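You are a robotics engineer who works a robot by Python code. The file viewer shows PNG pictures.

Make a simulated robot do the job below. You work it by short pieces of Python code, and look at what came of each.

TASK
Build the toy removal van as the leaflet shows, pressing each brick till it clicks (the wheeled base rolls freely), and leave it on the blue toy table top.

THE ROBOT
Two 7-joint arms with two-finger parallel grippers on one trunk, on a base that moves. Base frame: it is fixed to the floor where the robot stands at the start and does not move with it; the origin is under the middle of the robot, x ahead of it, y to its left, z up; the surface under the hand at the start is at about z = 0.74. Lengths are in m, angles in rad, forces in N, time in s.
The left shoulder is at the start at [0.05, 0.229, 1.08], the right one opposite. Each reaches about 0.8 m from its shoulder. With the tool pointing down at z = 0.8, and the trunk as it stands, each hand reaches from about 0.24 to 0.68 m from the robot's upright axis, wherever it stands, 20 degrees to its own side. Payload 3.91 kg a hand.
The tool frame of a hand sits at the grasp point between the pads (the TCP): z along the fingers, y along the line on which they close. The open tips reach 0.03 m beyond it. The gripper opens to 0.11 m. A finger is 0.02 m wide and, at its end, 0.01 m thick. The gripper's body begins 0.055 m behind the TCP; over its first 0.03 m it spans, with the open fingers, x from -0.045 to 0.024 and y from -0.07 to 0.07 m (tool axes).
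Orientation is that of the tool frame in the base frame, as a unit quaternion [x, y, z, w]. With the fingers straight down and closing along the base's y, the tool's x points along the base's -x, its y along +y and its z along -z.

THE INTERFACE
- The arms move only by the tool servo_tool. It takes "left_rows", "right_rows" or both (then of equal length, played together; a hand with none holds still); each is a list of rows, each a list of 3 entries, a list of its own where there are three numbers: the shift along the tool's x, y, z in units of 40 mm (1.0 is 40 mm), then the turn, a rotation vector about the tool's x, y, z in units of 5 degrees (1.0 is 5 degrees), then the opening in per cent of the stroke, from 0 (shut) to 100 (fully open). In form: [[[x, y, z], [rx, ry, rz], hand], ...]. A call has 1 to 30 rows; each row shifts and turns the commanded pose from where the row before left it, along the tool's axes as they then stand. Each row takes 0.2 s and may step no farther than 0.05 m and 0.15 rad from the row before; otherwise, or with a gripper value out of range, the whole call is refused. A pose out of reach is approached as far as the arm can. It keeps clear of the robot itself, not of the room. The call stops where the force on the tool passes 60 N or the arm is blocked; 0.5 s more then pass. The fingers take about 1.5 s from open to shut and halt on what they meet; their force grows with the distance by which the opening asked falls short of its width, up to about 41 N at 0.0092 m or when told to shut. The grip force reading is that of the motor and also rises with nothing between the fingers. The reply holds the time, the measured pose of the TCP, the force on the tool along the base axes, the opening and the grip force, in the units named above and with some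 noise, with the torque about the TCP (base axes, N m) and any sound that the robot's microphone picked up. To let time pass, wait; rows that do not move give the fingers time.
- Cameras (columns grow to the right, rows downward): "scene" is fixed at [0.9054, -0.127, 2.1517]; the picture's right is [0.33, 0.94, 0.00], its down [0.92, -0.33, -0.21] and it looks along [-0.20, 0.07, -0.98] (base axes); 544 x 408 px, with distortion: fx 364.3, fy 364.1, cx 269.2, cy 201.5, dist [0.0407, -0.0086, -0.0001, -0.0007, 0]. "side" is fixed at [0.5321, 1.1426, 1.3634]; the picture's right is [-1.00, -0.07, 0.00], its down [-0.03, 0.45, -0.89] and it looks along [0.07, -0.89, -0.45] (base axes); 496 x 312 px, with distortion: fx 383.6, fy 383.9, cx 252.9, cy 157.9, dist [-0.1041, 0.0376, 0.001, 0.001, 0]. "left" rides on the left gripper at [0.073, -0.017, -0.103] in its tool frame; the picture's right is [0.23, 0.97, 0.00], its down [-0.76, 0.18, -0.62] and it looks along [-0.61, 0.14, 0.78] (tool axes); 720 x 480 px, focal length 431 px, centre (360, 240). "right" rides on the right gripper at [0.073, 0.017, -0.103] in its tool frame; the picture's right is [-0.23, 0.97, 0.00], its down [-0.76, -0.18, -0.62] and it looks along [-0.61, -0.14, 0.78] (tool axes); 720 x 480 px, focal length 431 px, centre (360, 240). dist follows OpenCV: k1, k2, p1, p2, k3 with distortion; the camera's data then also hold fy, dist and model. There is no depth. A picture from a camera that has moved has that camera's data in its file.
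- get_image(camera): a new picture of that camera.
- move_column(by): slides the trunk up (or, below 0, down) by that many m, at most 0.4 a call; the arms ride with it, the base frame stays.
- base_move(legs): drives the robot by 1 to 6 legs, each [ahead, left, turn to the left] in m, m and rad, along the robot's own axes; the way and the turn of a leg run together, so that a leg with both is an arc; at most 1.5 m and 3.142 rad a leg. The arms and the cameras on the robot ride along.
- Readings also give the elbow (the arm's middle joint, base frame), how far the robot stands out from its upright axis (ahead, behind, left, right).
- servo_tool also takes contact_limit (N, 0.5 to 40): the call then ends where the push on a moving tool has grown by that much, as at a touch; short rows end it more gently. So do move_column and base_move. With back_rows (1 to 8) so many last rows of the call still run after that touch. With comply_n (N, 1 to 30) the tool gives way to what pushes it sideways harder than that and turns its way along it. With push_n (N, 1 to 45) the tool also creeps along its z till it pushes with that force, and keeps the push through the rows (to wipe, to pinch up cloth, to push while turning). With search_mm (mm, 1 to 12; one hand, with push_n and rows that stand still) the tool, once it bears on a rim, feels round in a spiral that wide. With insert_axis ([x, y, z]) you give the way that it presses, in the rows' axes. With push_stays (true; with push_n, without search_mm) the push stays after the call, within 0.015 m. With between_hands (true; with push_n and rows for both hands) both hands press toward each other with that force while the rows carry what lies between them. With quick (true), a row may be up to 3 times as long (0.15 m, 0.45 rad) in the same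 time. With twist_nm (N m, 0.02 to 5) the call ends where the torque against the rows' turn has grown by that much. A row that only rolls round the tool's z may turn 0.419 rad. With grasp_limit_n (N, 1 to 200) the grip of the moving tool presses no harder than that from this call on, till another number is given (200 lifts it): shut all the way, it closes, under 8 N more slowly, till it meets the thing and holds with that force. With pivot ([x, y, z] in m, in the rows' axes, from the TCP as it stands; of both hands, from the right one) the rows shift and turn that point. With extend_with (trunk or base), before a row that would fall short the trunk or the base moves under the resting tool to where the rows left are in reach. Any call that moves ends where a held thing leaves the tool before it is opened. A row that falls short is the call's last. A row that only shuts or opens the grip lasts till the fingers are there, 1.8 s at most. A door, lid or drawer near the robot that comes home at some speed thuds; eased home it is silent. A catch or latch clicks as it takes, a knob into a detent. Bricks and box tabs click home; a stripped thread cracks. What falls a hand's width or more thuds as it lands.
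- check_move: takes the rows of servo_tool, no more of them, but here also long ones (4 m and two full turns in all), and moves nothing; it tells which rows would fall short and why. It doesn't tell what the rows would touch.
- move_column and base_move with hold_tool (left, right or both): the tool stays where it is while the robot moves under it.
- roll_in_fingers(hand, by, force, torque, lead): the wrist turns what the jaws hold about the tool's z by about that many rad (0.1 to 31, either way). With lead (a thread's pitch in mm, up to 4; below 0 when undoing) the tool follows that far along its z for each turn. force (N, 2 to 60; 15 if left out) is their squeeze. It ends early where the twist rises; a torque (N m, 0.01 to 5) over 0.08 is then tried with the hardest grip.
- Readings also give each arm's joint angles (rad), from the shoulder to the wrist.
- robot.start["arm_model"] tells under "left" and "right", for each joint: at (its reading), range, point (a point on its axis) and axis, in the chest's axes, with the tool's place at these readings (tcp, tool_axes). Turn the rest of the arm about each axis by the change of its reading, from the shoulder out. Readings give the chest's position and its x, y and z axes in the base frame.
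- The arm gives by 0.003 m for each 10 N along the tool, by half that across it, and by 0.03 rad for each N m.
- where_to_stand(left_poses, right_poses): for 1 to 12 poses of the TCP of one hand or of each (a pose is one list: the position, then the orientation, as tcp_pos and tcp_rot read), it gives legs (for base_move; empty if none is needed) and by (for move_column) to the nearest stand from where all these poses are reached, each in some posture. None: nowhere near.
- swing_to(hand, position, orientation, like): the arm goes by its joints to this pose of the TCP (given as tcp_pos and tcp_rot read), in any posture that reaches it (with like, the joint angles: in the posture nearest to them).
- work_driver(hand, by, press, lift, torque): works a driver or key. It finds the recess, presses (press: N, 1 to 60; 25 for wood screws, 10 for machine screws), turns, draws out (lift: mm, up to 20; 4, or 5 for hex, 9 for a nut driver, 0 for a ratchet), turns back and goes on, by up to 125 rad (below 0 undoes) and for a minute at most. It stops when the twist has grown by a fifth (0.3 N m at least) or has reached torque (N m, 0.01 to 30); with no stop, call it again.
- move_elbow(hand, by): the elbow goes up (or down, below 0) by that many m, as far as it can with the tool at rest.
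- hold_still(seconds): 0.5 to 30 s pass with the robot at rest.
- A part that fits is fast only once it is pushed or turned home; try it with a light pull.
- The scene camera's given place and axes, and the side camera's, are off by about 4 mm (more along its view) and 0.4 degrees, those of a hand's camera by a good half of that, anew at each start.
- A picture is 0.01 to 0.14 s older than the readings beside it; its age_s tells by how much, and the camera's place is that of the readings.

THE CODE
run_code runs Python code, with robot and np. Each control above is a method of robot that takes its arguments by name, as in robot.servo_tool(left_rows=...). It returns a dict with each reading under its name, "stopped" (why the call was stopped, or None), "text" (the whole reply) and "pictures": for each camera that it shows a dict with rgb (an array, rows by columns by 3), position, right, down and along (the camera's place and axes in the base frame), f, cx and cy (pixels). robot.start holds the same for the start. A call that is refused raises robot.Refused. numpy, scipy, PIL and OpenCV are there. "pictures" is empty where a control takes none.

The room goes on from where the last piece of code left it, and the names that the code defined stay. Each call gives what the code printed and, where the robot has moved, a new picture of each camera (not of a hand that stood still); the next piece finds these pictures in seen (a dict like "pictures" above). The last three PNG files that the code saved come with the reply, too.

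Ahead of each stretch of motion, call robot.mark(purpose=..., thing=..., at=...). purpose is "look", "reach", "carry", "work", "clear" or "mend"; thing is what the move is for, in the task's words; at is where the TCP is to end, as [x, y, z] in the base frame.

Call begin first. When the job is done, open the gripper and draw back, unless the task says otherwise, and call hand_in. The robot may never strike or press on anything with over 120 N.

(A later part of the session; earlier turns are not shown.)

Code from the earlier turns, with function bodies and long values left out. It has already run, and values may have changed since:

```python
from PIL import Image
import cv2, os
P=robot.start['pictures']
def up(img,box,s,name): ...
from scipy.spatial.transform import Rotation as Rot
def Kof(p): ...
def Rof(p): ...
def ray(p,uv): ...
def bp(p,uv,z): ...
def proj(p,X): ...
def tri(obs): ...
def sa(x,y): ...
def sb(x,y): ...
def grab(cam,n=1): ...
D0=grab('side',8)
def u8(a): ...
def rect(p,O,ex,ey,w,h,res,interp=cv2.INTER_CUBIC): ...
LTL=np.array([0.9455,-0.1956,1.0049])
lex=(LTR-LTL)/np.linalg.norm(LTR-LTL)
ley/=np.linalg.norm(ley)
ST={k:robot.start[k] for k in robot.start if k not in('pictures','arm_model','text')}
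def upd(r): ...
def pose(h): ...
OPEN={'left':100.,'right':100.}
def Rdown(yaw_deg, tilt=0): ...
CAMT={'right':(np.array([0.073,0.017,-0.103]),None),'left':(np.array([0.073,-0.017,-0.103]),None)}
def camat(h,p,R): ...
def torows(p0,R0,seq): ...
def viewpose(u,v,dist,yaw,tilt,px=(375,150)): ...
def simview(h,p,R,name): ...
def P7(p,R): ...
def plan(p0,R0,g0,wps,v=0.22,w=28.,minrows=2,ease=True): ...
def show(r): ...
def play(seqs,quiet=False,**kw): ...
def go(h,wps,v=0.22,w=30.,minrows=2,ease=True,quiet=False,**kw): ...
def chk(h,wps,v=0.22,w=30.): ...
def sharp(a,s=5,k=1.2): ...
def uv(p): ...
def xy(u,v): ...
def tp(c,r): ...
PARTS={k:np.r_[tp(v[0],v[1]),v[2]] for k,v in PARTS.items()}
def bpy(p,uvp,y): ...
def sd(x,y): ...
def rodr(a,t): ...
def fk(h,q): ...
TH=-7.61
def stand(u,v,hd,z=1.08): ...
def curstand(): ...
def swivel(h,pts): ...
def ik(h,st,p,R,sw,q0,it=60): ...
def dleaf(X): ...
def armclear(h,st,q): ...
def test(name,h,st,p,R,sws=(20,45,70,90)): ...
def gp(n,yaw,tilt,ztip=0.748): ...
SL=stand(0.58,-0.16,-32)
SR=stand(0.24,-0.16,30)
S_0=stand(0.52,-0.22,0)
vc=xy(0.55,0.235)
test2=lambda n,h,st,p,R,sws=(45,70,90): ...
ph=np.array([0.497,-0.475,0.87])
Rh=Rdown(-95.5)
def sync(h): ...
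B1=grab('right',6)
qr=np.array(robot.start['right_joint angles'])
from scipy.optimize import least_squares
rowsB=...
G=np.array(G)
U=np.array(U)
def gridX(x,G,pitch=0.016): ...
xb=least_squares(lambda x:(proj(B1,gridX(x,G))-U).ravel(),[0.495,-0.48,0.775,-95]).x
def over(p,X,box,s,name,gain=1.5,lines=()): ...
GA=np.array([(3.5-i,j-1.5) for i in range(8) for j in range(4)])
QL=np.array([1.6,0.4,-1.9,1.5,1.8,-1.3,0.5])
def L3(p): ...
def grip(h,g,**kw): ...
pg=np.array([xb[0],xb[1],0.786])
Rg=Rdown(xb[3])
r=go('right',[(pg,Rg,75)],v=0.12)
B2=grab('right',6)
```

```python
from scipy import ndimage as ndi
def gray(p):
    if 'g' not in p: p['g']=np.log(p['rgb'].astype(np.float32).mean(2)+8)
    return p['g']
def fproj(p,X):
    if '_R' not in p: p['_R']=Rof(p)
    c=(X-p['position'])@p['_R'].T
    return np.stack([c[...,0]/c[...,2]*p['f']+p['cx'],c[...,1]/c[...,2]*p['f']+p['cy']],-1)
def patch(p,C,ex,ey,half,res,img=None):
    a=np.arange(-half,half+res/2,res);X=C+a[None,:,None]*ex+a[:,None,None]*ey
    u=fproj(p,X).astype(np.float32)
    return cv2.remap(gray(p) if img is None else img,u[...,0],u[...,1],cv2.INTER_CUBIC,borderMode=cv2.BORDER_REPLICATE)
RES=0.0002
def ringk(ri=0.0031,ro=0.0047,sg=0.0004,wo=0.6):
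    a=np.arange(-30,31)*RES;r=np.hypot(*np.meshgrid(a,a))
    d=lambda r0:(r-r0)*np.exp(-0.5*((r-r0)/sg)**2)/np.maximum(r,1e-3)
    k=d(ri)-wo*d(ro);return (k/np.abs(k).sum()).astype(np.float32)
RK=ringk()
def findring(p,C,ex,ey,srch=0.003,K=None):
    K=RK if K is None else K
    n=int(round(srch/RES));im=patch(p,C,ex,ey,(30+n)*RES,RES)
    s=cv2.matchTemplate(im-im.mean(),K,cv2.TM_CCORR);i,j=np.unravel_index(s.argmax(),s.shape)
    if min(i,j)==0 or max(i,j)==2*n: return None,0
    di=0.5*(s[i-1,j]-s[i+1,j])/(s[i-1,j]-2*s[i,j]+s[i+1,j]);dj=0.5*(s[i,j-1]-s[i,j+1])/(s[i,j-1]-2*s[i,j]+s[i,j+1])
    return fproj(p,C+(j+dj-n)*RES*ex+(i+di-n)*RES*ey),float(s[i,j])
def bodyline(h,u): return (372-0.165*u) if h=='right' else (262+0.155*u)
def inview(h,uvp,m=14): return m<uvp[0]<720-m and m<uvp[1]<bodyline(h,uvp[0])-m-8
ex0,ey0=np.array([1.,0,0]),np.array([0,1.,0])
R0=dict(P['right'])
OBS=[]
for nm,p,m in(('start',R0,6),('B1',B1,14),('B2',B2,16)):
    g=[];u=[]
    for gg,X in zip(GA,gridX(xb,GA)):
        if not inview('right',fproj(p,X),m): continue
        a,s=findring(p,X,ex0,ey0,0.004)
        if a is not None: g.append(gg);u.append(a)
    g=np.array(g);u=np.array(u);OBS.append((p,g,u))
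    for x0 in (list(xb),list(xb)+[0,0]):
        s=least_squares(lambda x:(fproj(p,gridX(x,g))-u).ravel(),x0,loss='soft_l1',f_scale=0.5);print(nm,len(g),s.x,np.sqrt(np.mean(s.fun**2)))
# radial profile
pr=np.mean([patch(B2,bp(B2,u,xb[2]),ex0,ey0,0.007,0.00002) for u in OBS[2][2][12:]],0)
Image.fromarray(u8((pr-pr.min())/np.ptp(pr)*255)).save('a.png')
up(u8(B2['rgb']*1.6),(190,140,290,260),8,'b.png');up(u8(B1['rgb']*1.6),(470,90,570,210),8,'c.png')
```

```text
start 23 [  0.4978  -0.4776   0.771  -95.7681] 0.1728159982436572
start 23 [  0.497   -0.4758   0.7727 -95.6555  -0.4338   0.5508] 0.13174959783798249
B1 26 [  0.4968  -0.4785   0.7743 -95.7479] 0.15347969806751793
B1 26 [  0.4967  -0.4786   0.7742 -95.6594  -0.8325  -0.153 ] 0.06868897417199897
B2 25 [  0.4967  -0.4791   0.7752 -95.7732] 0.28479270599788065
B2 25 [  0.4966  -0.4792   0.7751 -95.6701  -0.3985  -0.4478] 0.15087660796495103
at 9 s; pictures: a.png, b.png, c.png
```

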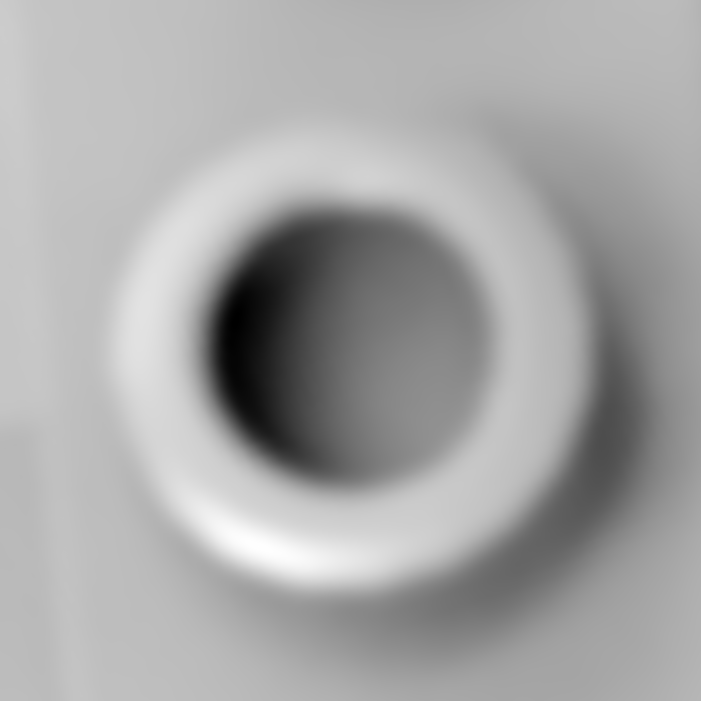

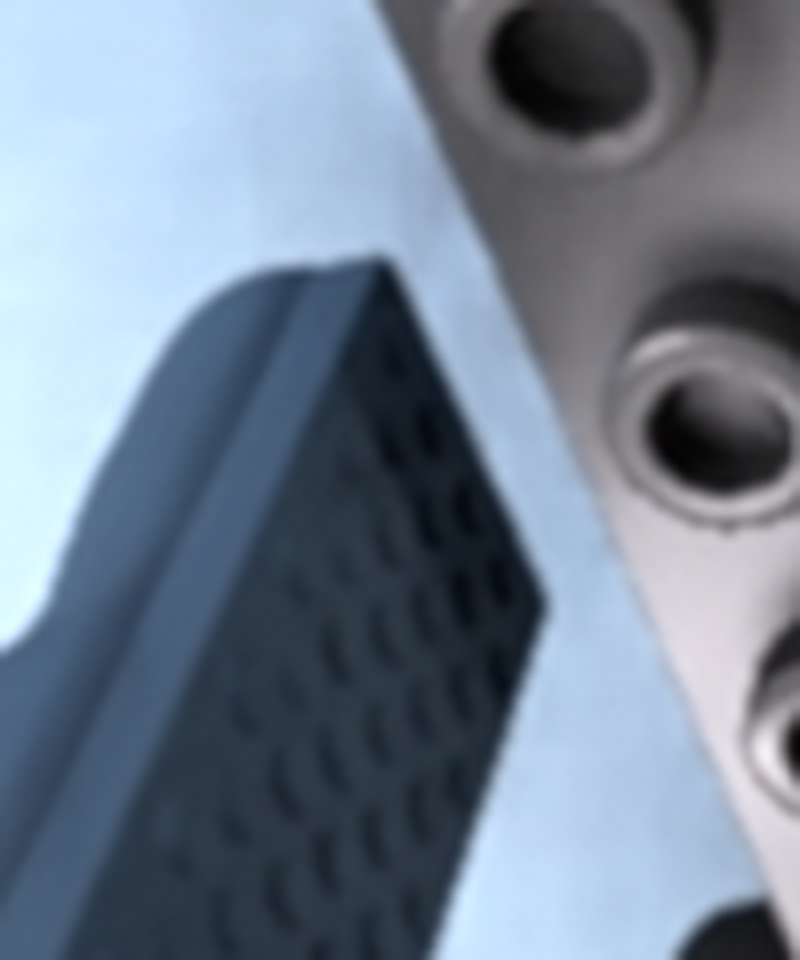

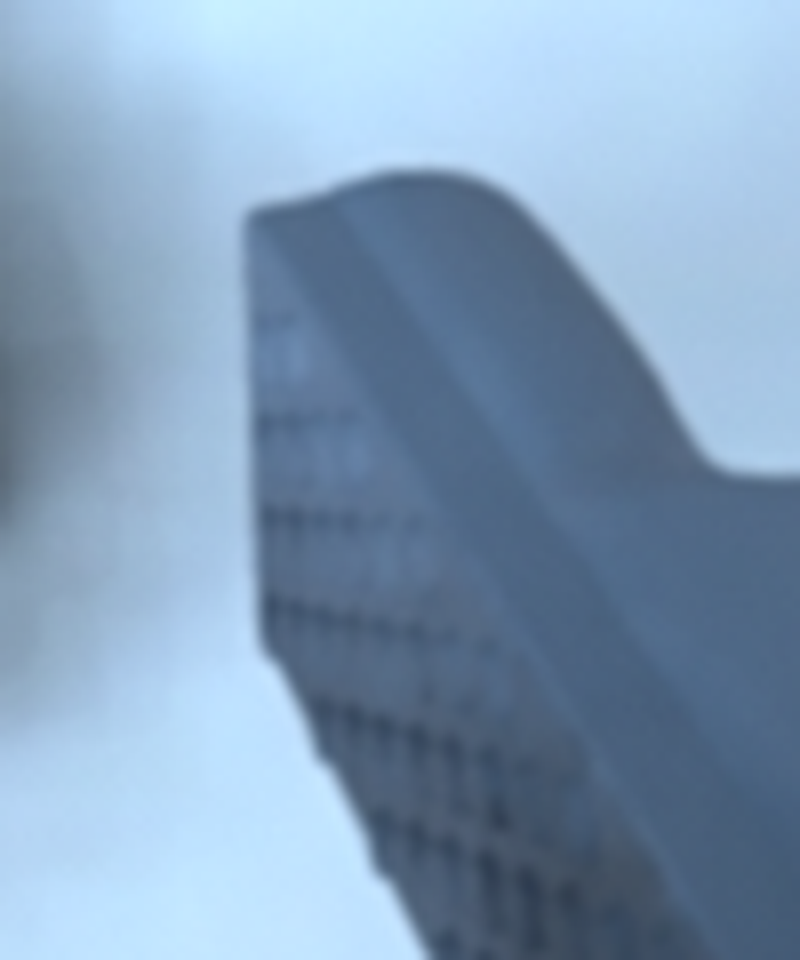

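```python
RK=ringk(0.0029,0.0047)
NOM={'right':np.array([0.0732,0.0168,-0.1032]),'left':np.array([0.0732,-0.0168,-0.1032])}
def toolpose(h,c):
    t,A=CAMT[h];R=Rot.from_matrix(Rof(c).T@A);return c['position']-R.apply(t),R
CAL={'left':np.zeros(6),'right':np.zeros(6)}
def fix(h,c,cal=None):
    cal=CAL[h] if cal is None else cal
    p,R=toolpose(h,c);t,A=CAMT[h]
    A2=R.apply(Rot.from_rotvec(cal[3:6]).apply(A))
    d=dict(position=p+R.apply(t+cal[:3]),right=A2[0],down=A2[1],along=A2[2],f=c['f']*(1+(cal[6] if len(cal)>6 else 0)),cx=c['cx']-.5,cy=c['cy']-.5,_R=A2,tool=(p,R),hand=h,raw=c)
    if 'rgb' in c: d['rgb']=c['rgb']
    if 'g' in c: d['g']=c['g']
    return d
FO={'right':[(0.0826,1,-1,237.4,171.5),(0.0826,-1,-1,258.2,215.2),(0.0935,1,1,500.1,116.1),(0.0935,-1,1,502.1,170.7),(0.0935,1,-1,222.5,174.5),(0.0935,-1,-1,243.8,218.5),(0.1099,1,-1,203,179),(0.1099,-1,-1,224.5,221),(0.1099,1,1,526,110),(0.1099,-1,1,527,165)]}
def fres(h,cal,hw,zt,dw):
    c=fix(h,camat(h,np.zeros(3),Rot.identity()),cal)
    return np.concatenate([fproj(c,np.array([sx*hw,sy*(w/2+dw),zt]))-[a,b] for w,sx,sy,a,b in FO[h]])
def res(x,usef=1):
    cal=x[:6];out=[]
    for k,(p,g,u) in enumerate(OBS):
        out.append((fproj(fix('right',p,cal),gridX(x[6:10],g,x[10]))-u).ravel()/(0.3 if k==0 else 0.2))
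    out+= [cal[:3]/0.002,cal[3:]/0.005,usef*fres('right',cal,*x[11:14])/0.6,[(x[11]-0.01)/0.001,(x[12]-0.03)/0.001,x[13]/0.0007]]
    return np.concatenate(out)
for uf in(0,1):
    s=least_squares(res,np.r_[np.zeros(6),xb,0.016,0.01,0.03,0],args=(uf,),x_scale='jac')
    sd_=np.sqrt(np.diag(np.linalg.inv(s.jac.T@s.jac)))
    print('cal mm',s.x[:3]*1e3,'deg',np.degrees(s.x[3:6]),'base',s.x[6:10],'mm',s.x[10:]*1e3,'rms',np.sqrt(np.mean(s.fun**2)));print('  sd',sd_*1e3)
print(fres('right',s.x[:6],*s.x[11:14]).round(1))
CAL['right']=s.x[:6].copy();xb2=s.x[6:10].copy()
p,R=pose('right');print(R.inv().apply(xb2[:3]-p))
print(CAMT)
```

```text
cal mm [ 2.5837 -3.3706 -0.254 ] deg [ 0.0396 -0.1368  0.0547] base [  0.4939  -0.4754   0.7777 -95.8199] mm [15.7587 10.     30.      0.    ] rms 1.189593452870599
  sd [  1.0168   0.4026   1.9729   0.3381   0.4927   4.198    0.7016   0.8808   1.9671 241.9794   0.0215   1.       1.       0.7   ]
cal mm [ 5.8142  0.2733 -2.9422] deg [ 0.1904 -0.3758 -0.5788] base [  0.498   -0.4741   0.7793 -95.2062] mm [15.9558 10.3396 32.1049  3.3495] rms 1.6100510659047613
  sd [ 0.2819  0.1005  1.0034  0.2229  0.3514  1.1584  0.0997  0.2975  1.0078 69.4892  0.0149  0.0845  0.886   0.195 ]
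[ 0.1 -0.6 -0.2  0.5  1.9  0.9  0.7 -0.9  1.1 -0.8  1.2 -0.4 -0.  -1.1  1.3  0.8  1.1  1.9 -1.1  0.5]
[0.0048 0.0001 0.0065]
{'right': (array([ 0.0725,  0.0159, -0.1033]), array([[-0.2274,  0.9738, -0.0021],
       [-0.7613, -0.1791, -0.6232],
       [-0.6072, -0.1401,  0.7821]])), 'left': (array([ 0.0738, -0.0162, -0.1033]), array([[ 0.2263,  0.974 , -0.0035],
       [-0.7603,  0.1744, -0.6257],
       [-0.6088,  0.1443,  0.7801]]))}
at 9 s; pictures: none, as the robot has not moved
```

```python
robot.mark(purpose='reach',thing='wheeled base',at=L3(pg))
r=grip('right',0,grasp_limit_n=20);show(r)
print(sync('right')[0])
B3=grab('right',6)
CAL['right']=np.zeros(6)
def rings(p,Xs,ex,ey,srch=0.003,m=14,K=None):
    idx=[];u=[];sc=[]
    for i,X in enumerate(Xs):
        if not inview(p.get('hand','right'),fproj(p,X),m): continue
        a,s=findring(p,X,ex,ey,srch,K)
        if a is not None: idx.append(i);u.append(a);sc.append(s)
    return np.array(idx,int),np.array(u),np.array(sc)
c=fix('right',B3);i,u,sc=rings(c,gridX([0.4967,-0.4791,0.7752,-95.7],GA),ex0,ey0,m=16)
s=least_squares(lambda x:(fproj(c,gridX(x,GA[i]))-u).ravel(),list(xb)+[0,0]);print(s.x,np.sqrt(np.mean(s.fun**2)))
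p,R=c['tool'];print(R.inv().apply(s.x[:3]-p),(R.inv()*Rot.from_euler('zyx',s.x[3:],degrees=True)*Rdown(0)).as_rotvec(degrees=True))
OBH=(B3,GA[i],u)
up(u8(B3['rgb']*1.6),(190,80,560,300),4,'a.png')
```

```text
t=10.1 stopped=None
  left [0.3554 0.2177 1.0419] z [ 0.002 -0.004 -1.   ] yaw 0.1 F [0.0, -0.7, 0.3] T [-0.01, -0.01, 0.01] w 0.1099 g 0.0
  right [ 0.4957 -0.4782  0.7853] z [-0.001  0.001 -1.   ] yaw -96.0 F [0.8, -0.6, 1.1] T [0.02, 0.0, -0.02] w 0.063 g 18.6
  > right joints allow a turn about the tool's z of: [4.363, -1.571]
[ 0.4971 -0.479   0.7857]
[  0.4965  -0.4793   0.7755 -95.6255  -0.3419  -0.423 ] 0.10269626262122092
[-0.0004 -0.0005  0.0103] [-0.655  -0.4355 -0.2773]
at 10 s; pictures: scene, right, side, a.png
```

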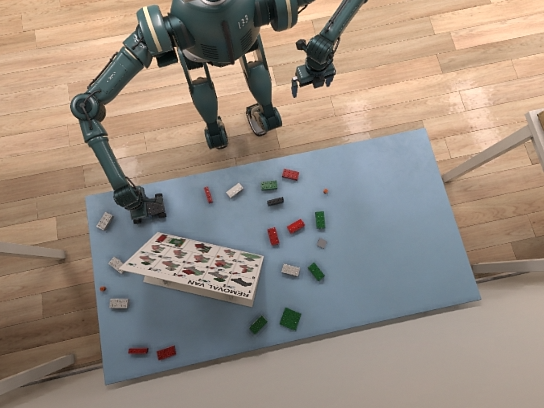

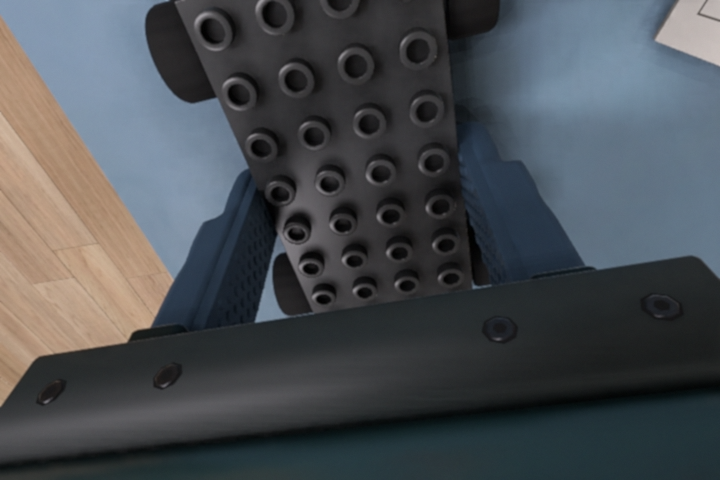

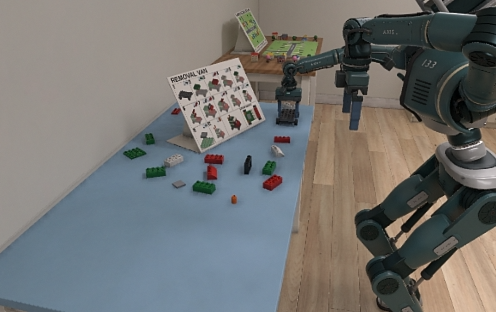

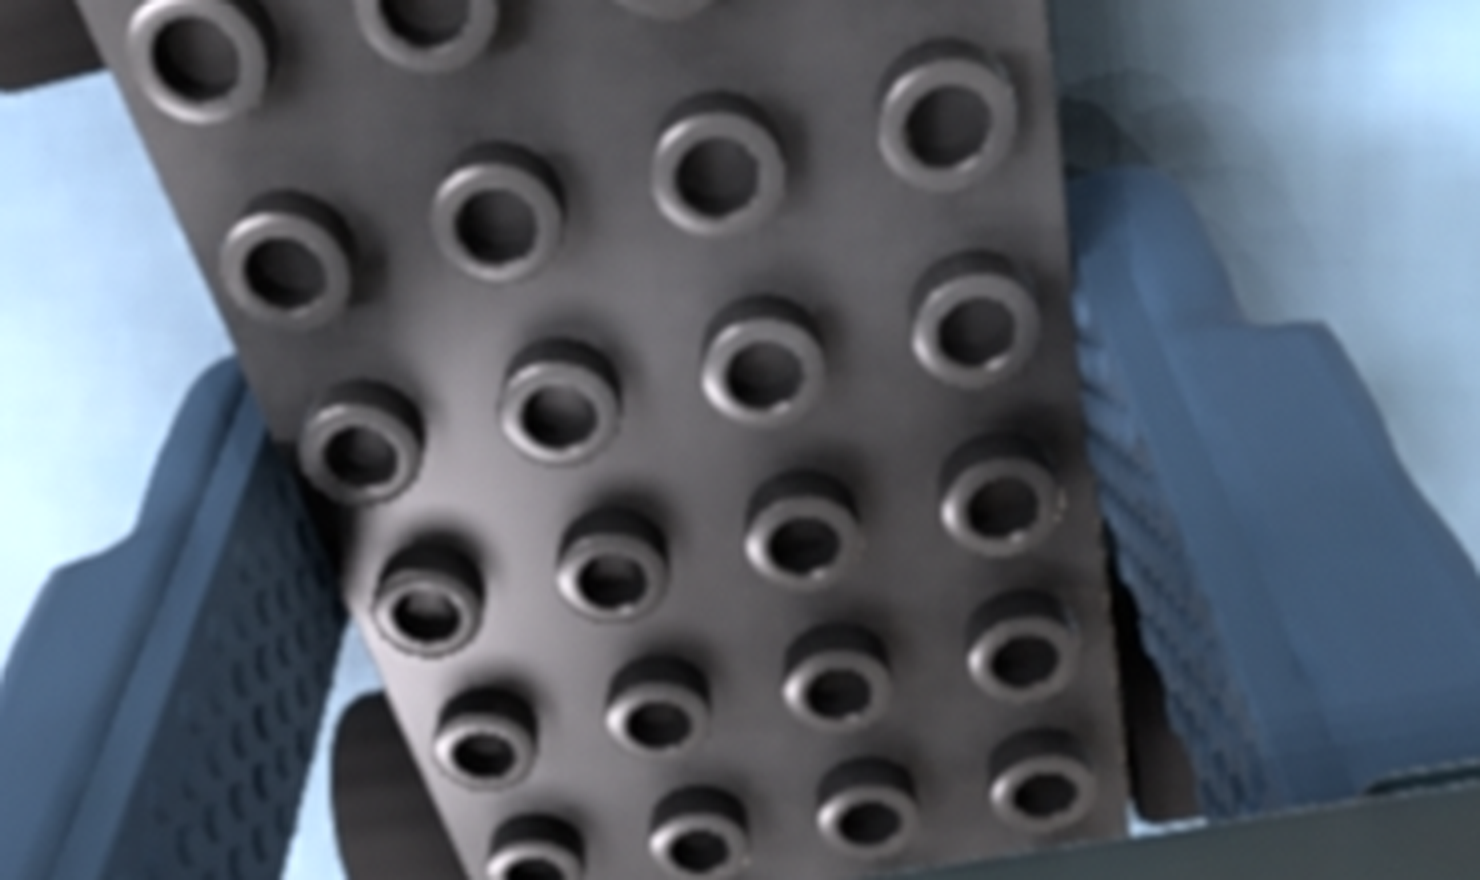

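```python
def nomcam(sg):
    az=np.arcsin(0.227)*sg;el=np.arccos(0.7815)
    right=np.array([-np.sin(az),np.cos(az),0]);al=np.array([-np.sin(el)*np.cos(az),-np.sin(el)*np.sin(az),np.cos(el)])
    return np.array([0.0731,0.017*sg,-0.1032]),np.array([right,np.cross(al,right),al])
CAMT={'right':nomcam(1),'left':nomcam(-1)};print(CAMT)
for h in('left','right'):
    p,R=toolpose(h,P[h]);print(h,p,R.as_quat())
OBS=[]
for nm,p,m in(('start',R0,6),('B1',B1,14),('B2',B2,16),('B3',B3,16)):
    c=fix('right',p,np.zeros(6));i,u,sc=rings(c,gridX([0.4967,-0.4785,0.774,-95.7],GA),ex0,ey0,0.004,m);OBS.append((p,GA[i],u))
def res(x,freef):
    cal=x[:7];out=[]
    for k,(p,g,u) in enumerate(OBS):
        pz=x[7:11] if k<3 else np.r_[x[15:17],x[9],x[17]]
        out.append((fproj(fix('right',p,cal),gridX(pz,g,x[11]))-u).ravel()/(0.6 if k==0 else 0.25))
    p,R=toolpose('right',B3)
    yv=R.apply([0,1,0])
    out+= [cal[:3]/0.002,cal[3:6]/0.005,[cal[6]/freef],fres('right',cal,*x[12:15])/0.8,[(x[12]-0.01)/0.0005,(x[13]-0.03)/0.001,x[14]/0.0005],
      [R.inv().apply(np.r_[x[15:17],x[9]]-p)[1]/0.0001,(np.degrees(np.arctan2(-yv[0],yv[1]))-x[17])/0.1]]
    return np.concatenate(out)
for ff in(1e-5,0.01):
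    s=least_squares(res,np.r_[np.zeros(7),xb,0.016,0.01,0.03,0,xb[0],xb[1],xb[3]],args=(ff,),x_scale='jac')
    sd_=np.sqrt(np.diag(np.linalg.inv(s.jac.T@s.jac)))
    print('cal mm',s.x[:3]*1e3,'deg',np.degrees(s.x[3:6]),'f',s.x[6],'base',s.x[7:11],'mm',s.x[11:15]*1e3,s.x[15:],'rms',np.sqrt(np.mean(s.fun**2)));print('  sd',sd_*1e3)
    print(fres('right',s.x[:7],*s.x[12:15]).round(1))
    if ff<1e-3: s0=s
```

```text
{'right': (array([ 0.0731,  0.017 , -0.1032]), array([[-0.227 ,  0.9739,  0.    ],
       [-0.7611, -0.1774, -0.6239],
       [-0.6076, -0.1416,  0.7815]])), 'left': (array([ 0.0731, -0.017 , -0.1032]), array([[ 0.227 ,  0.9739,  0.    ],
       [-0.7611,  0.1774, -0.6239],
       [-0.6076,  0.1416,  0.7815]]))}
left [0.3548 0.2189 1.0422] [-0.0007  1.     -0.      0.0017]
right [ 0.4052 -0.0975  1.0548] [ 0.0002  1.      0.0011 -0.0002]
cal mm [ 3.0453 -0.2544 -1.1248] deg [ 0.1763 -0.2473 -0.1094] f -8.917192088118709e-08 base [  0.4967  -0.476    0.778  -95.652 ] mm [15.8817 10.0936 30.9567  2.1281] [  0.4966  -0.4761 -95.6437] rms 1.2427402405938652
  sd [ 0.2796  0.1048  0.9908  0.2908  0.4293  1.0362  0.01    0.086   0.2787  0.9916 63.8459  0.019   0.1035  0.8918  0.194   0.0846  0.2805 61.3195]
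[ 0.7  0.1  0.6  1.   1.2  0.1  0.6 -1.6  1.4  0.   1.8  0.2 -0.1 -0.   1.5  1.5  1.1  0.7 -0.6 -0.5]
cal mm [ 2.8183 -0.2862 -0.8856] deg [ 0.1747 -0.255  -0.1059] f -0.0012752622145301973 base [  0.4967  -0.4761   0.7779 -95.6545] mm [15.8745 10.0763 30.8263  2.0496] [  0.4966  -0.4763 -95.6474] rms 1.2405146496433812
  sd [ 0.3499  0.1089  1.0151  0.292   0.448   1.0368  1.1955  0.0865  0.2962  0.9924 63.8366  0.0201  0.1046  0.9002  0.2072  0.0855  0.2984 61.3661]
[ 0.6  0.1  0.6  1.   1.2  0.   0.5 -1.6  1.4  0.   1.8  0.2 -0.2 -0.   1.4  1.5  1.1  0.7 -0.6 -0.5]
at 10 s; pictures: none, as the robot has not moved
```

```python
CAL['right']=s0.x[:6].copy();PITCH=0.0159
sync('left');sync('right')
pl=np.array([0.325,0.225,0.90]);Rl=Rdown(-1.4)
q,e,sw=ik('left',curstand(),pl,Rl,80,QL,100);print(q,e,sw)
robot.mark(purpose='reach',thing='green brick',at=L3(pl))
r=upd(robot.swing_to(hand='left',position=L3(pl),orientation=L3(Rl.as_quat()),like=L3(q)));show(r);print(r['left_joint angles'],r['left_elbow'])
p,R=sync('right');ZG=p[2];print(p)
```

```text
[ 1.9499  1.0917 -1.9559  2.3401  1.6634 -1.4193  1.1836] 1.8492229722910493e-09 80.00014654182951
t=15.2 stopped=None
  left [0.3257 0.2258 0.8997] z [ 0.004 -0.006 -1.   ] yaw -1.4 F [0.3, -0.9, -0.1] T [0.01, 0.0, 0.04] w 0.1099 g 0.0
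  right [ 0.4958 -0.4781  0.7856] z [-0.001  0.001 -1.   ] yaw -96.0 F [0.2, -0.5, -0.1] T [-0.02, 0.04, -0.01] w 0.0631 g 18.4
[1.902, 1.108, -1.887, 2.34, 1.663, -1.452, 1.18] [0.2005, 0.4998, 1.1207]
[ 0.4964 -0.4794  0.7861]
at 15 s; pictures: scene, left, side
```

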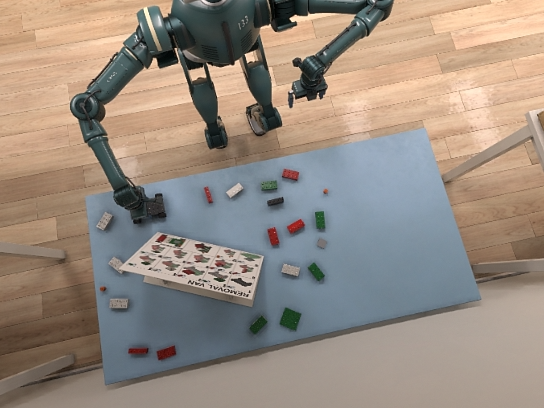

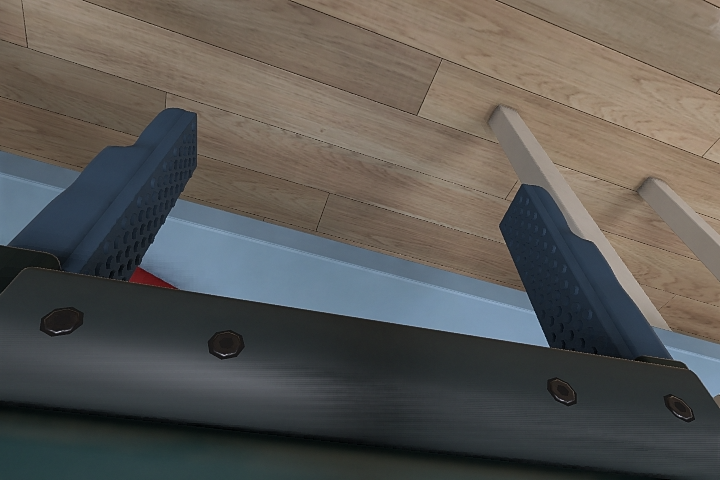

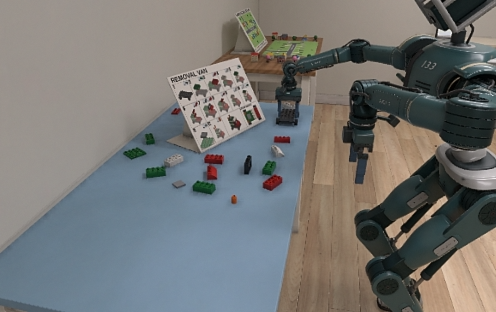

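```python
def leg(u,v,hd):
    c,Rc=curstand();t0=Rc.as_euler('zyx')[0];dt=np.radians(hd+TH)-t0
    d=xy(u,v)-c[:2];a=-(t0+dt/2);d=np.array([[np.cos(a),-np.sin(a)],[np.sin(a),np.cos(a)]])@d/np.sinc(dt/2/np.pi)
    return [float(d[0]),float(d[1]),float(dt)]
def where():
    c,Rc=curstand();print('stand',uv(c),'hd %.1f'%(np.degrees(Rc.as_euler('zyx')[0])-TH),'z %.3f'%c[2])
p,R=pose('right')
wp=[(p+[0,0.005,0.04],R,0),(p+[-0.005,0.06,0.07],Rdown(-98),0),(np.array([0.45,0.02,0.86]),Rdown(-114),0)]
print(chk('right',wp))
robot.mark(purpose='carry',thing='wheeled base',at=L3(np.r_[vc,ZG]))
r=go('right',wp)
print(r['right_joint angles'],r['right_elbow'])
if not r['stopped']:
    lg=leg(0.52,-0.22,0);print(lg)
    r=upd(robot.base_move(legs=[lg]));show(r);where()
```

```text
every row is in reach
t=18.5 stopped=None
  left [0.3258 0.2256 0.8996] z [ 0.004 -0.006 -1.   ] yaw -1.4 F [-0.3, 0.2, -0.3] T [-0.02, -0.02, -0.02] w 0.1099 g 0.0
  right [0.4465 0.0204 0.8574] z [ 0.003 -0.005 -1.   ] yaw -113.5 F [0.3, -0.5, -1.3] T [0.01, 0.01, 0.0] w 0.0631 g 18.2
  > right joints allow a turn about the tool's z of: [2.793, -3.142]
[1.538, 0.182, -1.623, 1.517, -1.602, 1.515, 0.178] [0.3565, -0.2626, 1.0666]
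[0.220824346187671, -0.1386118330007863, -0.13281955107676854]
t=20.6 stopped=None
  left [0.565  0.0253 0.8996] z [-0.002  0.002 -1.   ] yaw -9.2 F [0.7, -0.3, 0.3] T [0.0, 0.0, 0.01] w 0.1099 g 0.0
  right [ 0.657  -0.1926  0.8559] z [ 0.    -0.004 -1.   ] yaw -121.3 F [0.2, 0.2, -0.6] T [0.0, 0.05, -0.02] w 0.0631 g 18.7
stand [ 0.5204 -0.2214] hd -0.1 z 1.077
at 21 s; pictures: scene, right, left, side
```

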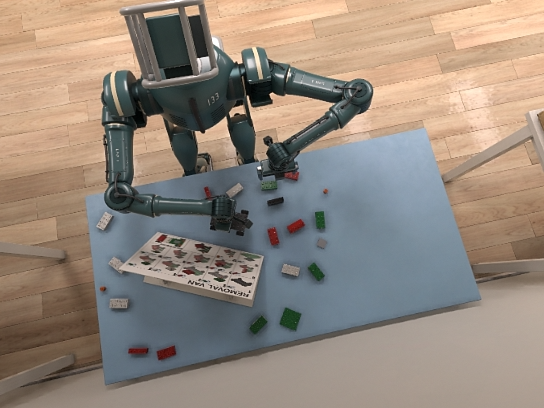

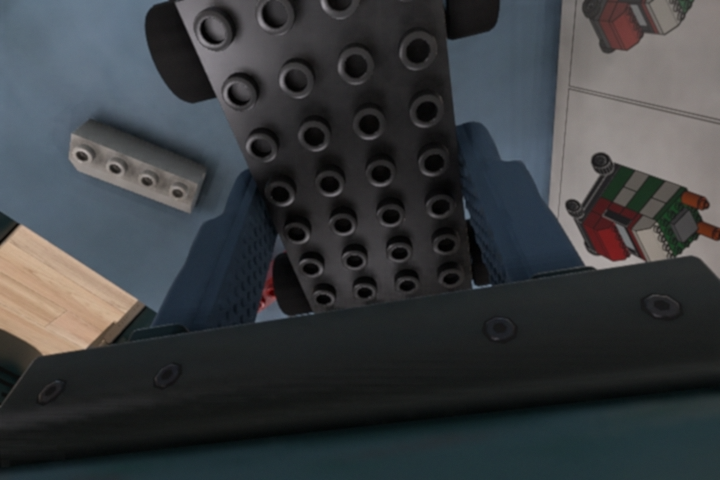

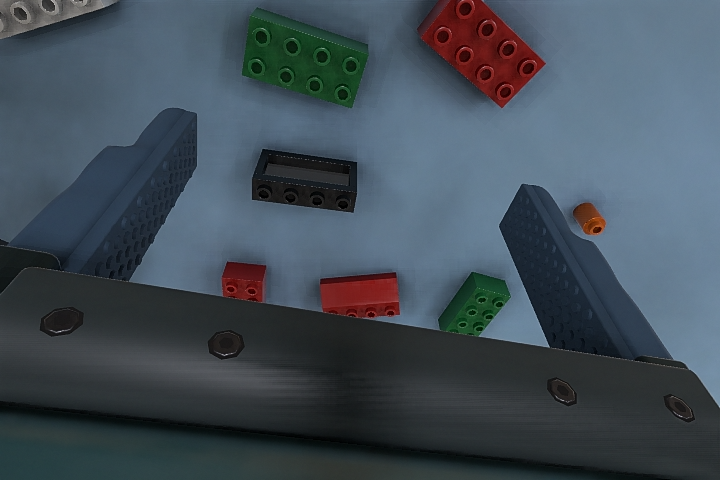

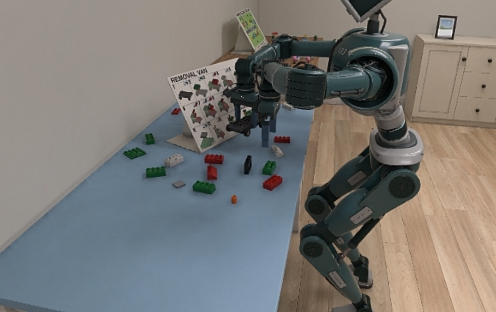

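```python
L1=grab('left',6);B4=grab('right',6)
c=fix('right',B4)
Image.fromarray(u8(1.9*sharp(rect(c,LTL+lex*0.15+ley*0.205,lex,ley,0.13,0.095,0.00011),7,0.8))).save('a.png')
sync('right')
vp=np.array([0.663,-0.183]);Rv=Rdown(-121.6)
robot.mark(purpose='carry',thing='wheeled base',at=L3(np.r_[vp,ZG]))
r=go('right',[(np.r_[vp,ZG+0.03],Rv,0),(np.r_[vp,ZG+0.005],Rv,0)],v=0.12)
print(sync('right')[0])
r=go('right',[(np.r_[vp,ZG-0.003],Rv,0)],v=0.01,ease=False,contact_limit=3)
print(sync('right')[0])
```

```text
t=21.7 stopped=None
  left [0.5655 0.0251 0.8997] z [-0.002  0.002 -1.   ] yaw -9.2 F [-0.9, 0.1, -0.2] T [0.01, 0.02, 0.06] w 0.1099 g 0.2
  right [ 0.6626 -0.1834  0.7916] z [ 0.003 -0.001 -1.   ] yaw -121.8 F [-0.2, 0.0, -1.7] T [-0.01, 0.0, -0.01] w 0.0631 g 18.1
  > right joints allow a turn about the tool's z of: [2.793, -3.142]
[ 0.6636 -0.1833  0.7918]
t=23.3 stopped=stopped in row 5 (right hand): the force on the tool changed by as much as was asked; the commanded pose now lies on the row's line, as far along as the tool got
  left [0.5654 0.025  0.8997] z [-0.002  0.002 -1.   ] yaw -9.2 F [0.1, 0.1, 0.2] T [-0.03, -0.01, 0.01] w 0.1099 g 0.0
  right [ 0.6634 -0.1834  0.7856] z [ 0.  0. -1.] yaw -121.3 F [-1.1, 1.2, -0.4] T [-0.02, 0.04, 0.01] w 0.0631 g 18.6
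  > right joints allow a turn about the tool's z of: [2.793, -3.142]
  > stopped in row 5 (right hand): the force on the tool changed by as much as was asked; the commanded pose now lies on the row's line, as far along as the tool got
[ 0.662  -0.1842  0.7862]
at 23 s; pictures: scene, right, side, a.png
```

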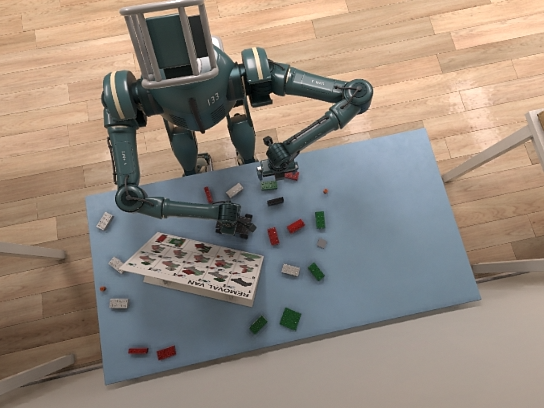

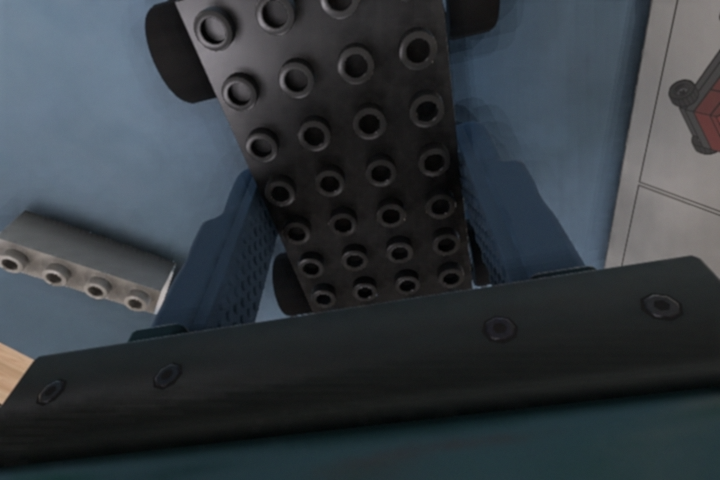

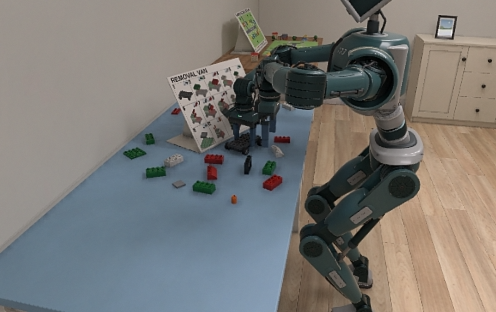

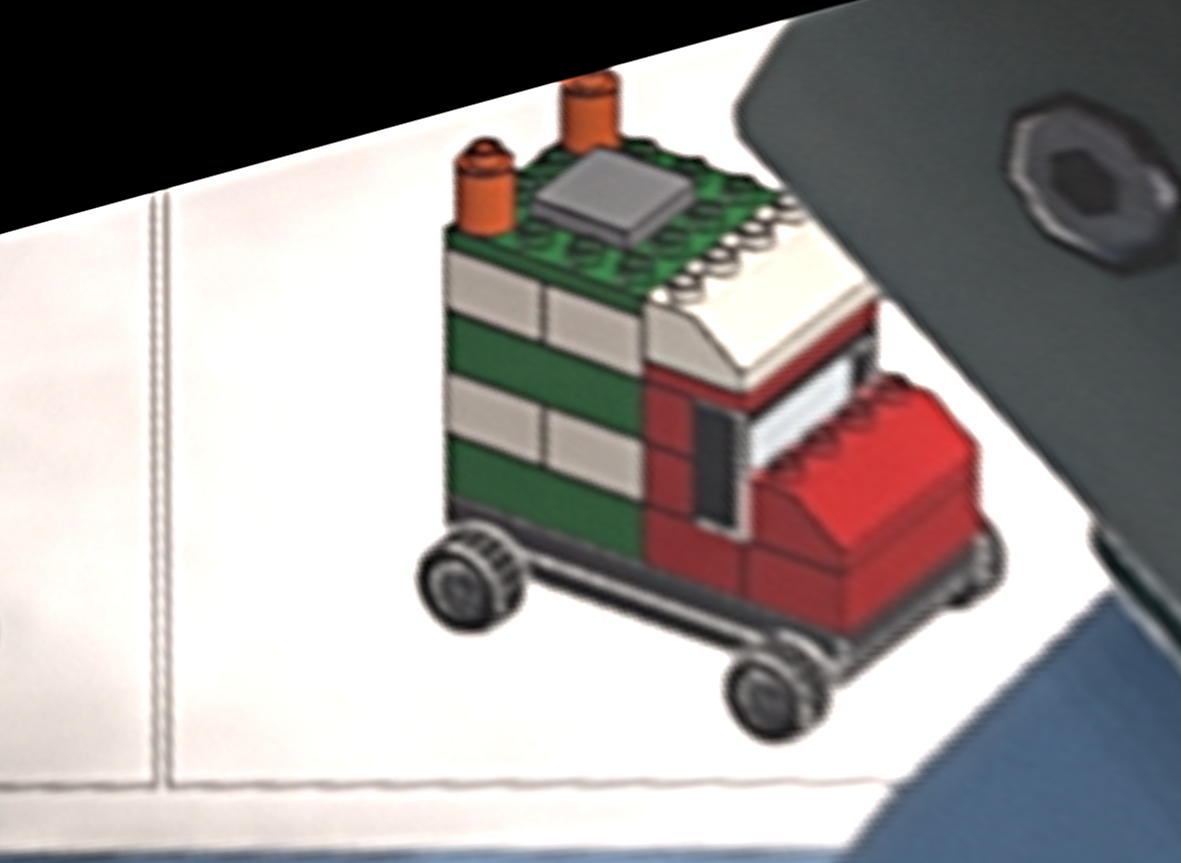

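```python
HB=1.2*PITCH;HP=HB/3;HS=0.0040;ZT=0.7425
def sgrid(nx,ny): return np.array([(i-(nx-1)/2,j-(ny-1)/2) for i in range(nx) for j in range(ny)])
KIND={'24':(2,4,HB,sgrid(2,4)),'14':(1,4,HB,sgrid(1,4)),'win':(1,4,2*HB,sgrid(1,4)),'slope':(2,4,HB,sgrid(1,4)+[0.5,0]),'p24':(2,4,HP,sgrid(2,4)),'p44':(4,4,HP,sgrid(4,4)),'tile':(2,2,HP,np.zeros((0,2))),'round':(1,1,HB,sgrid(1,1))}
def kind(n): return {'r14a':'14','r14b':'14','window':'win','rslope':'slope','wslope':'slope','rplate':'p24','gplate':'p44','tile':'tile','or1':'round','or2':'round'}.get(n,'24')
def Rz(a): return Rot.from_euler('z',a,degrees=True)
def studs(k):
    nx,ny,H,g=KIND[k];return np.c_[g*PITCH,np.full(len(g),H+HS)]
def wire(k,p,R):
    nx,ny,H,g=KIND[k];a=nx*PITCH/2-0.0001;b=ny*PITCH/2-0.0001;L=[]
    if k=='round':
        t=np.linspace(0,2*np.pi,33)
        for z in(0,H):L.append(np.c_[a*np.cos(t),a*np.sin(t),np.full(33,z)])
    else:
        for z in(0,H):L.append(np.array([[a,b,z],[-a,b,z],[-a,-b,z],[a,-b,z],[a,b,z]]))
        for sx in(1,-1):
            for sy in(1,-1):L.append(np.array([[sx*a,sy*b,0],[sx*a,sy*b,H]]))
    t=np.linspace(0,2*np.pi,25)
    for s_ in studs(k):L.append(s_+np.c_[0.0047*np.cos(t),0.0047*np.sin(t),np.zeros(25)])
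    return [R.apply(l)+p for l in L]
def ov(c,lines,name,s=None,gain=1.5,pad=25,box=None,X=None):
    if box is None:
        u=np.vstack([fproj(c,l) for l in lines]);box=(int(max(0,u[:,0].min()-pad)),int(max(0,u[:,1].min()-pad)),int(min(720,u[:,0].max()+pad)),int(min(480,u[:,1].max()+pad)))
    s=s or max(1,int(min(1300/(box[2]-box[0]),900/(box[3]-box[1]),8)))
    c=dict(c);c['rgb']=c['rgb'].astype(np.float32);over(c,X,box,s,name,gain,lines)
def fitgrid(c,Sl,p,R,free='xyzw',srch=0.004,mask=None,verbose=True,m=14,it=2):
    """Sl: stud tops in the part's frame. returns p,R,rms,n"""
    p=np.array(p,float)
    for k in range(it):
        Xs=R.apply(Sl)+p;ex,ey=R.apply([1,0,0]),R.apply([0,1,0])
        ok=np.arange(len(Sl)) if mask is None else np.array([j for j in range(len(Sl)) if mask(Xs[j])],int)
        i,u,sc=rings(c,Xs[ok],ex,ey,srch if k==0 else 0.0012,m)
        if len(i)==0: return p,R,9,0
        i=ok[i];keep=sc>0.3*np.median(sc);i,u=i[keep],u[keep]
        sel=[j for j,ch in enumerate('xyzabw') if ch in free];ctr=Sl[i].mean(0)
        def mk(x):
            d=np.zeros(6);d[sel]=x;dR=Rot.from_rotvec(d[3:]);R2=R*dR
            return p+R.apply(d[:3])+(R.apply(ctr)-R2.apply(ctr)),R2
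        def f(x):
            p2,R2=mk(x);return np.r_[(fproj(c,R2.apply(Sl[i])+p2)-u).ravel(),x*0.1]
        s=least_squares(f,np.zeros(len(sel)),loss='soft_l1',f_scale=0.3,x_scale=0.001);p,R=mk(s.x)
    rms=np.sqrt(np.mean(s.fun[:-len(sel)]**2));fitgrid.last=(i,u)
    if verbose: print('   fit n=%d rms=%.2f'%(len(i),rms),p,'ypr',R.as_euler('ZYX',degrees=True).round(2))
    return p,R,rms,len(i)
def yawof(R): return float(R.as_euler('ZYX',degrees=True)[0])
EST={}
c=fix('left',L1);Ls=[]
for n in('g1','r1','window','or2'):
    print(n,PARTS[n]);p,R,_,_=fitgrid(c,studs(kind(n)),np.r_[PARTS[n][:2]+[0.003,0.002],ZT],Rz(PARTS[n][2]),'xyzw' if n in('g1','r1') else 'xyw',0.006,m=6);EST[n]=(p,R);Ls+=wire(kind(n),p,R)
ov(c,Ls,'a.png',box=(220,0,560,230),s=4,gain=2)
c=fix('right',B4);n='wslope';p,R,_,_=fitgrid(c,studs(kind(n)),np.r_[PARTS[n][:2]+[0.003,0.002],ZT],Rz(PARTS[n][2]),'xyzw',0.006);EST[n]=(p,R);ov(c,wire(kind(n),p,R),'b.png',gain=2)
```

```text
g1 [ 0.5624 -0.0072 -9.    ]
   fit n=8 rms=0.03 [ 0.5606 -0.0039  0.7438] ypr [-13.42   0.     0.  ]
r1 [  0.5484   0.0873 -33.    ]
   fit n=8 rms=0.06 [0.5471 0.0917 0.7427] ypr [-32.95   0.     0.  ]
window [ 0.6317 -0.0058 -3.    ]
   fit n=4 rms=0.07 [ 0.6329 -0.0029  0.7425] ypr [-4.8  0.   0. ]
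or2 [0.6583 0.193  0.    ]
   fit n=1 rms=0.00 [0.6568 0.1979 0.7425] ypr [0. 0. 0.]
   fit n=4 rms=0.06 [ 0.5378 -0.1379  0.7426] ypr [17.84  0.    0.  ]
at 23 s; pictures: a.png, b.png
```

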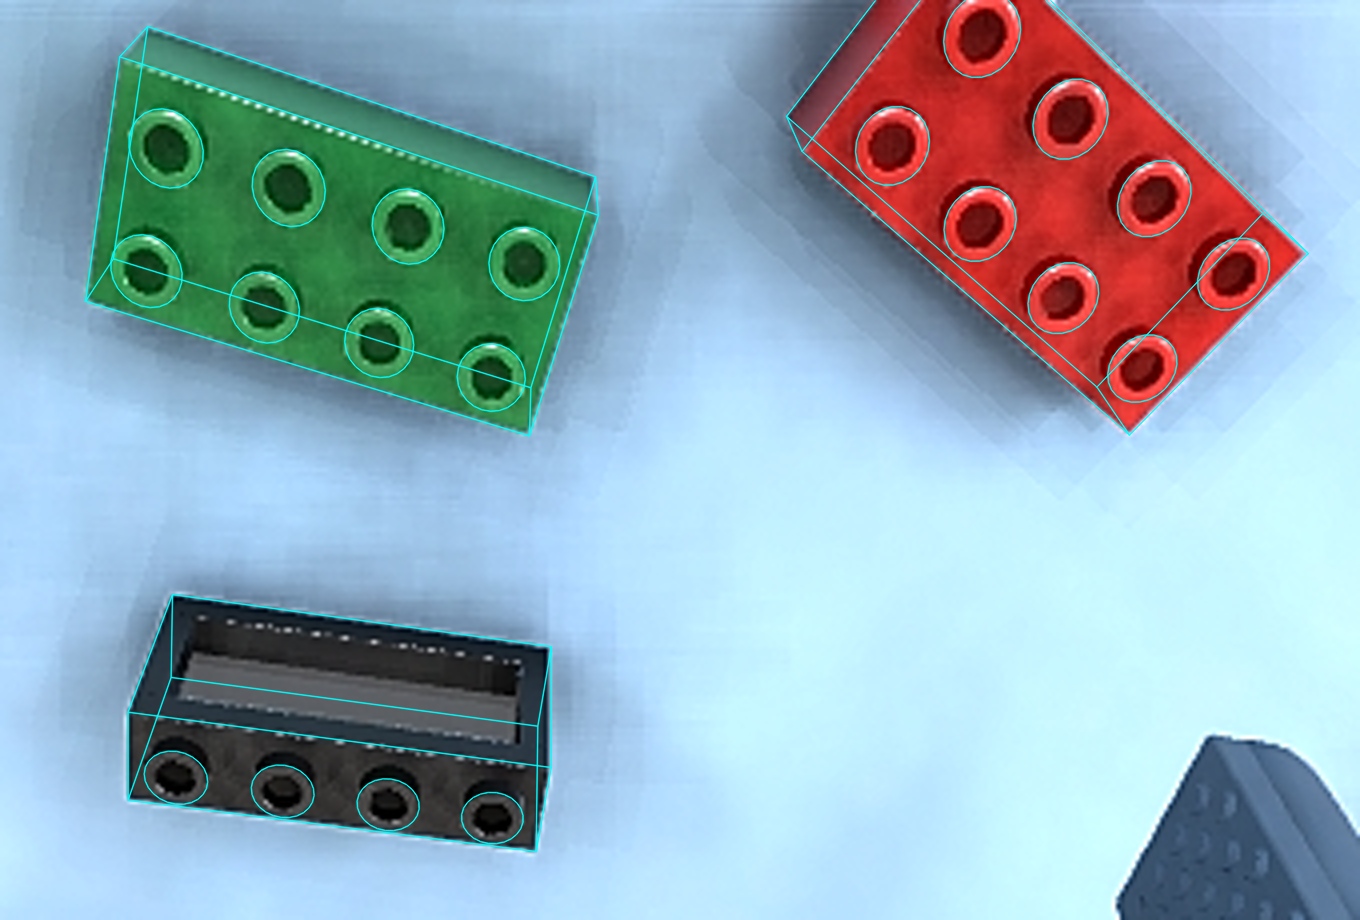

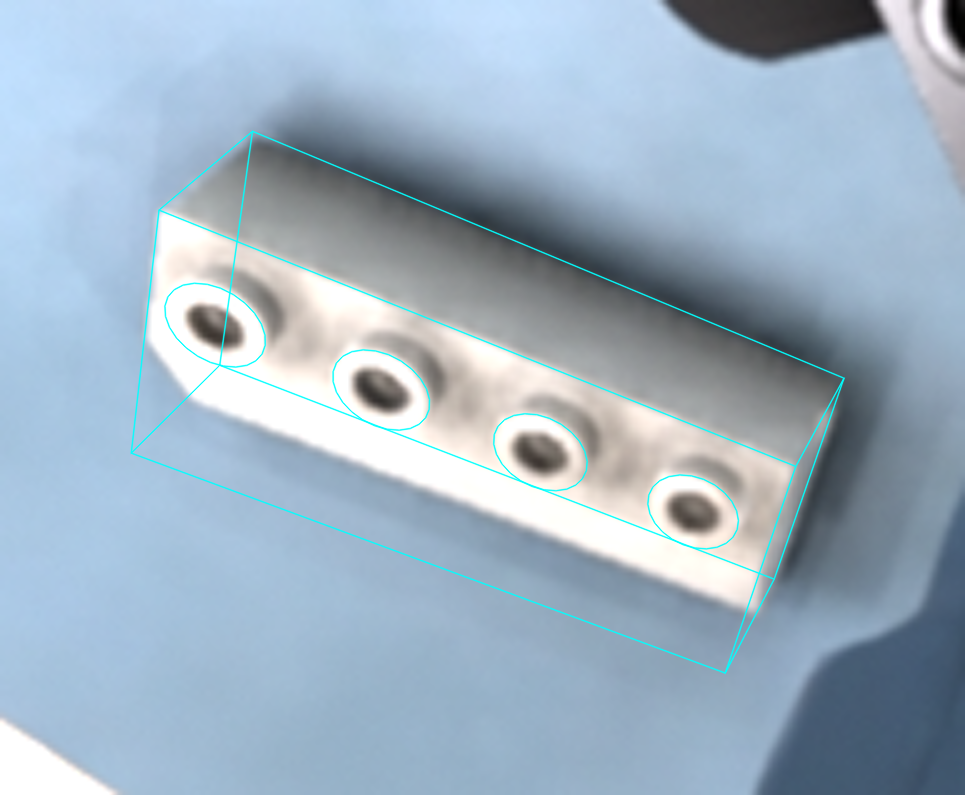

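```python
def both(wl,wr,vl=0.2,vr=0.22,w=30.,**kw):
    return play({'left':plan(*pose('left'),OPEN['left'],wl,vl,w),'right':plan(*pose('right'),OPEN['right'],wr,vr,w)},**kw)
robot.mark(purpose='clear',thing='wheeled base',at=[0.4847,-0.649,0.87])
r=grip('right',72,grasp_limit_n=200)
p,R=sync('right');sync('left')
wr=[(p+[0,0,0.05],R,72),(p+[-0.04,-0.06,0.085],R,75),(np.array([0.495,-0.635,0.86]),Rdown(-138),75)]
pg1,Rg1=EST['g1'];Rt=Rdown(yawof(Rg1));tg=np.r_[pg1[:2],ZT+0.037]
wl=[(tg+[0,0,0.06],Rt,76),(tg,Rt,73)]
print(chk('right',wr),chk('left',wl))
robot.mark(purpose='reach',thing='green brick',at=L3(tg))
r=both(wl,wr,vl=0.1)
print(sync('left')[0],sync('right')[0],tg)
L2=grab('left',4);c=fix('left',L2)
p,R,_,_=fitgrid(c,studs('24'),pg1,Rg1);fitgrid(c,studs('24'),pg1,Rg1,'xyzabw')
pt,Rt_=c['tool'];print('in tool',Rt_.inv().apply(p-pt))
ov(c,wire('24',p,R),'a.png',gain=2,pad=80)
```

```text
every row is in reach every row is in reach
t=27.1 stopped=None
  left [ 0.5611 -0.0028  0.7785] z [-0.004  0.    -1.   ] yaw -13.7 F [-0.2, 0.0, 0.3] T [-0.01, 0.03, -0.03] w 0.0805 g 0.0
  right [ 0.495  -0.6346  0.8618] z [ 0.001 -0.004 -1.   ] yaw -138.3 F [-0.3, -1.0, 0.3] T [0.0, 0.0, 0.01] w 0.0823 g 0.1
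  > left joints allow a turn about the tool's z of: [4.363, -1.745]
  > right joints allow a turn about the tool's z of: [3.316, -2.443]
[ 0.5618 -0.0038  0.7786] [ 0.4956 -0.6342  0.8611] [ 0.5606 -0.0039  0.7795]
   fit n=8 rms=0.11 [ 0.5628 -0.0042  0.7424] ypr [-13.33   0.     0.  ]
   fit n=8 rms=0.06 [ 0.5628 -0.0044  0.7425] ypr [-13.55  -0.18  -0.46]
in tool [-0.0012 -0.0001  0.0362]
at 27 s; pictures: scene, right, left, side, a.png
```

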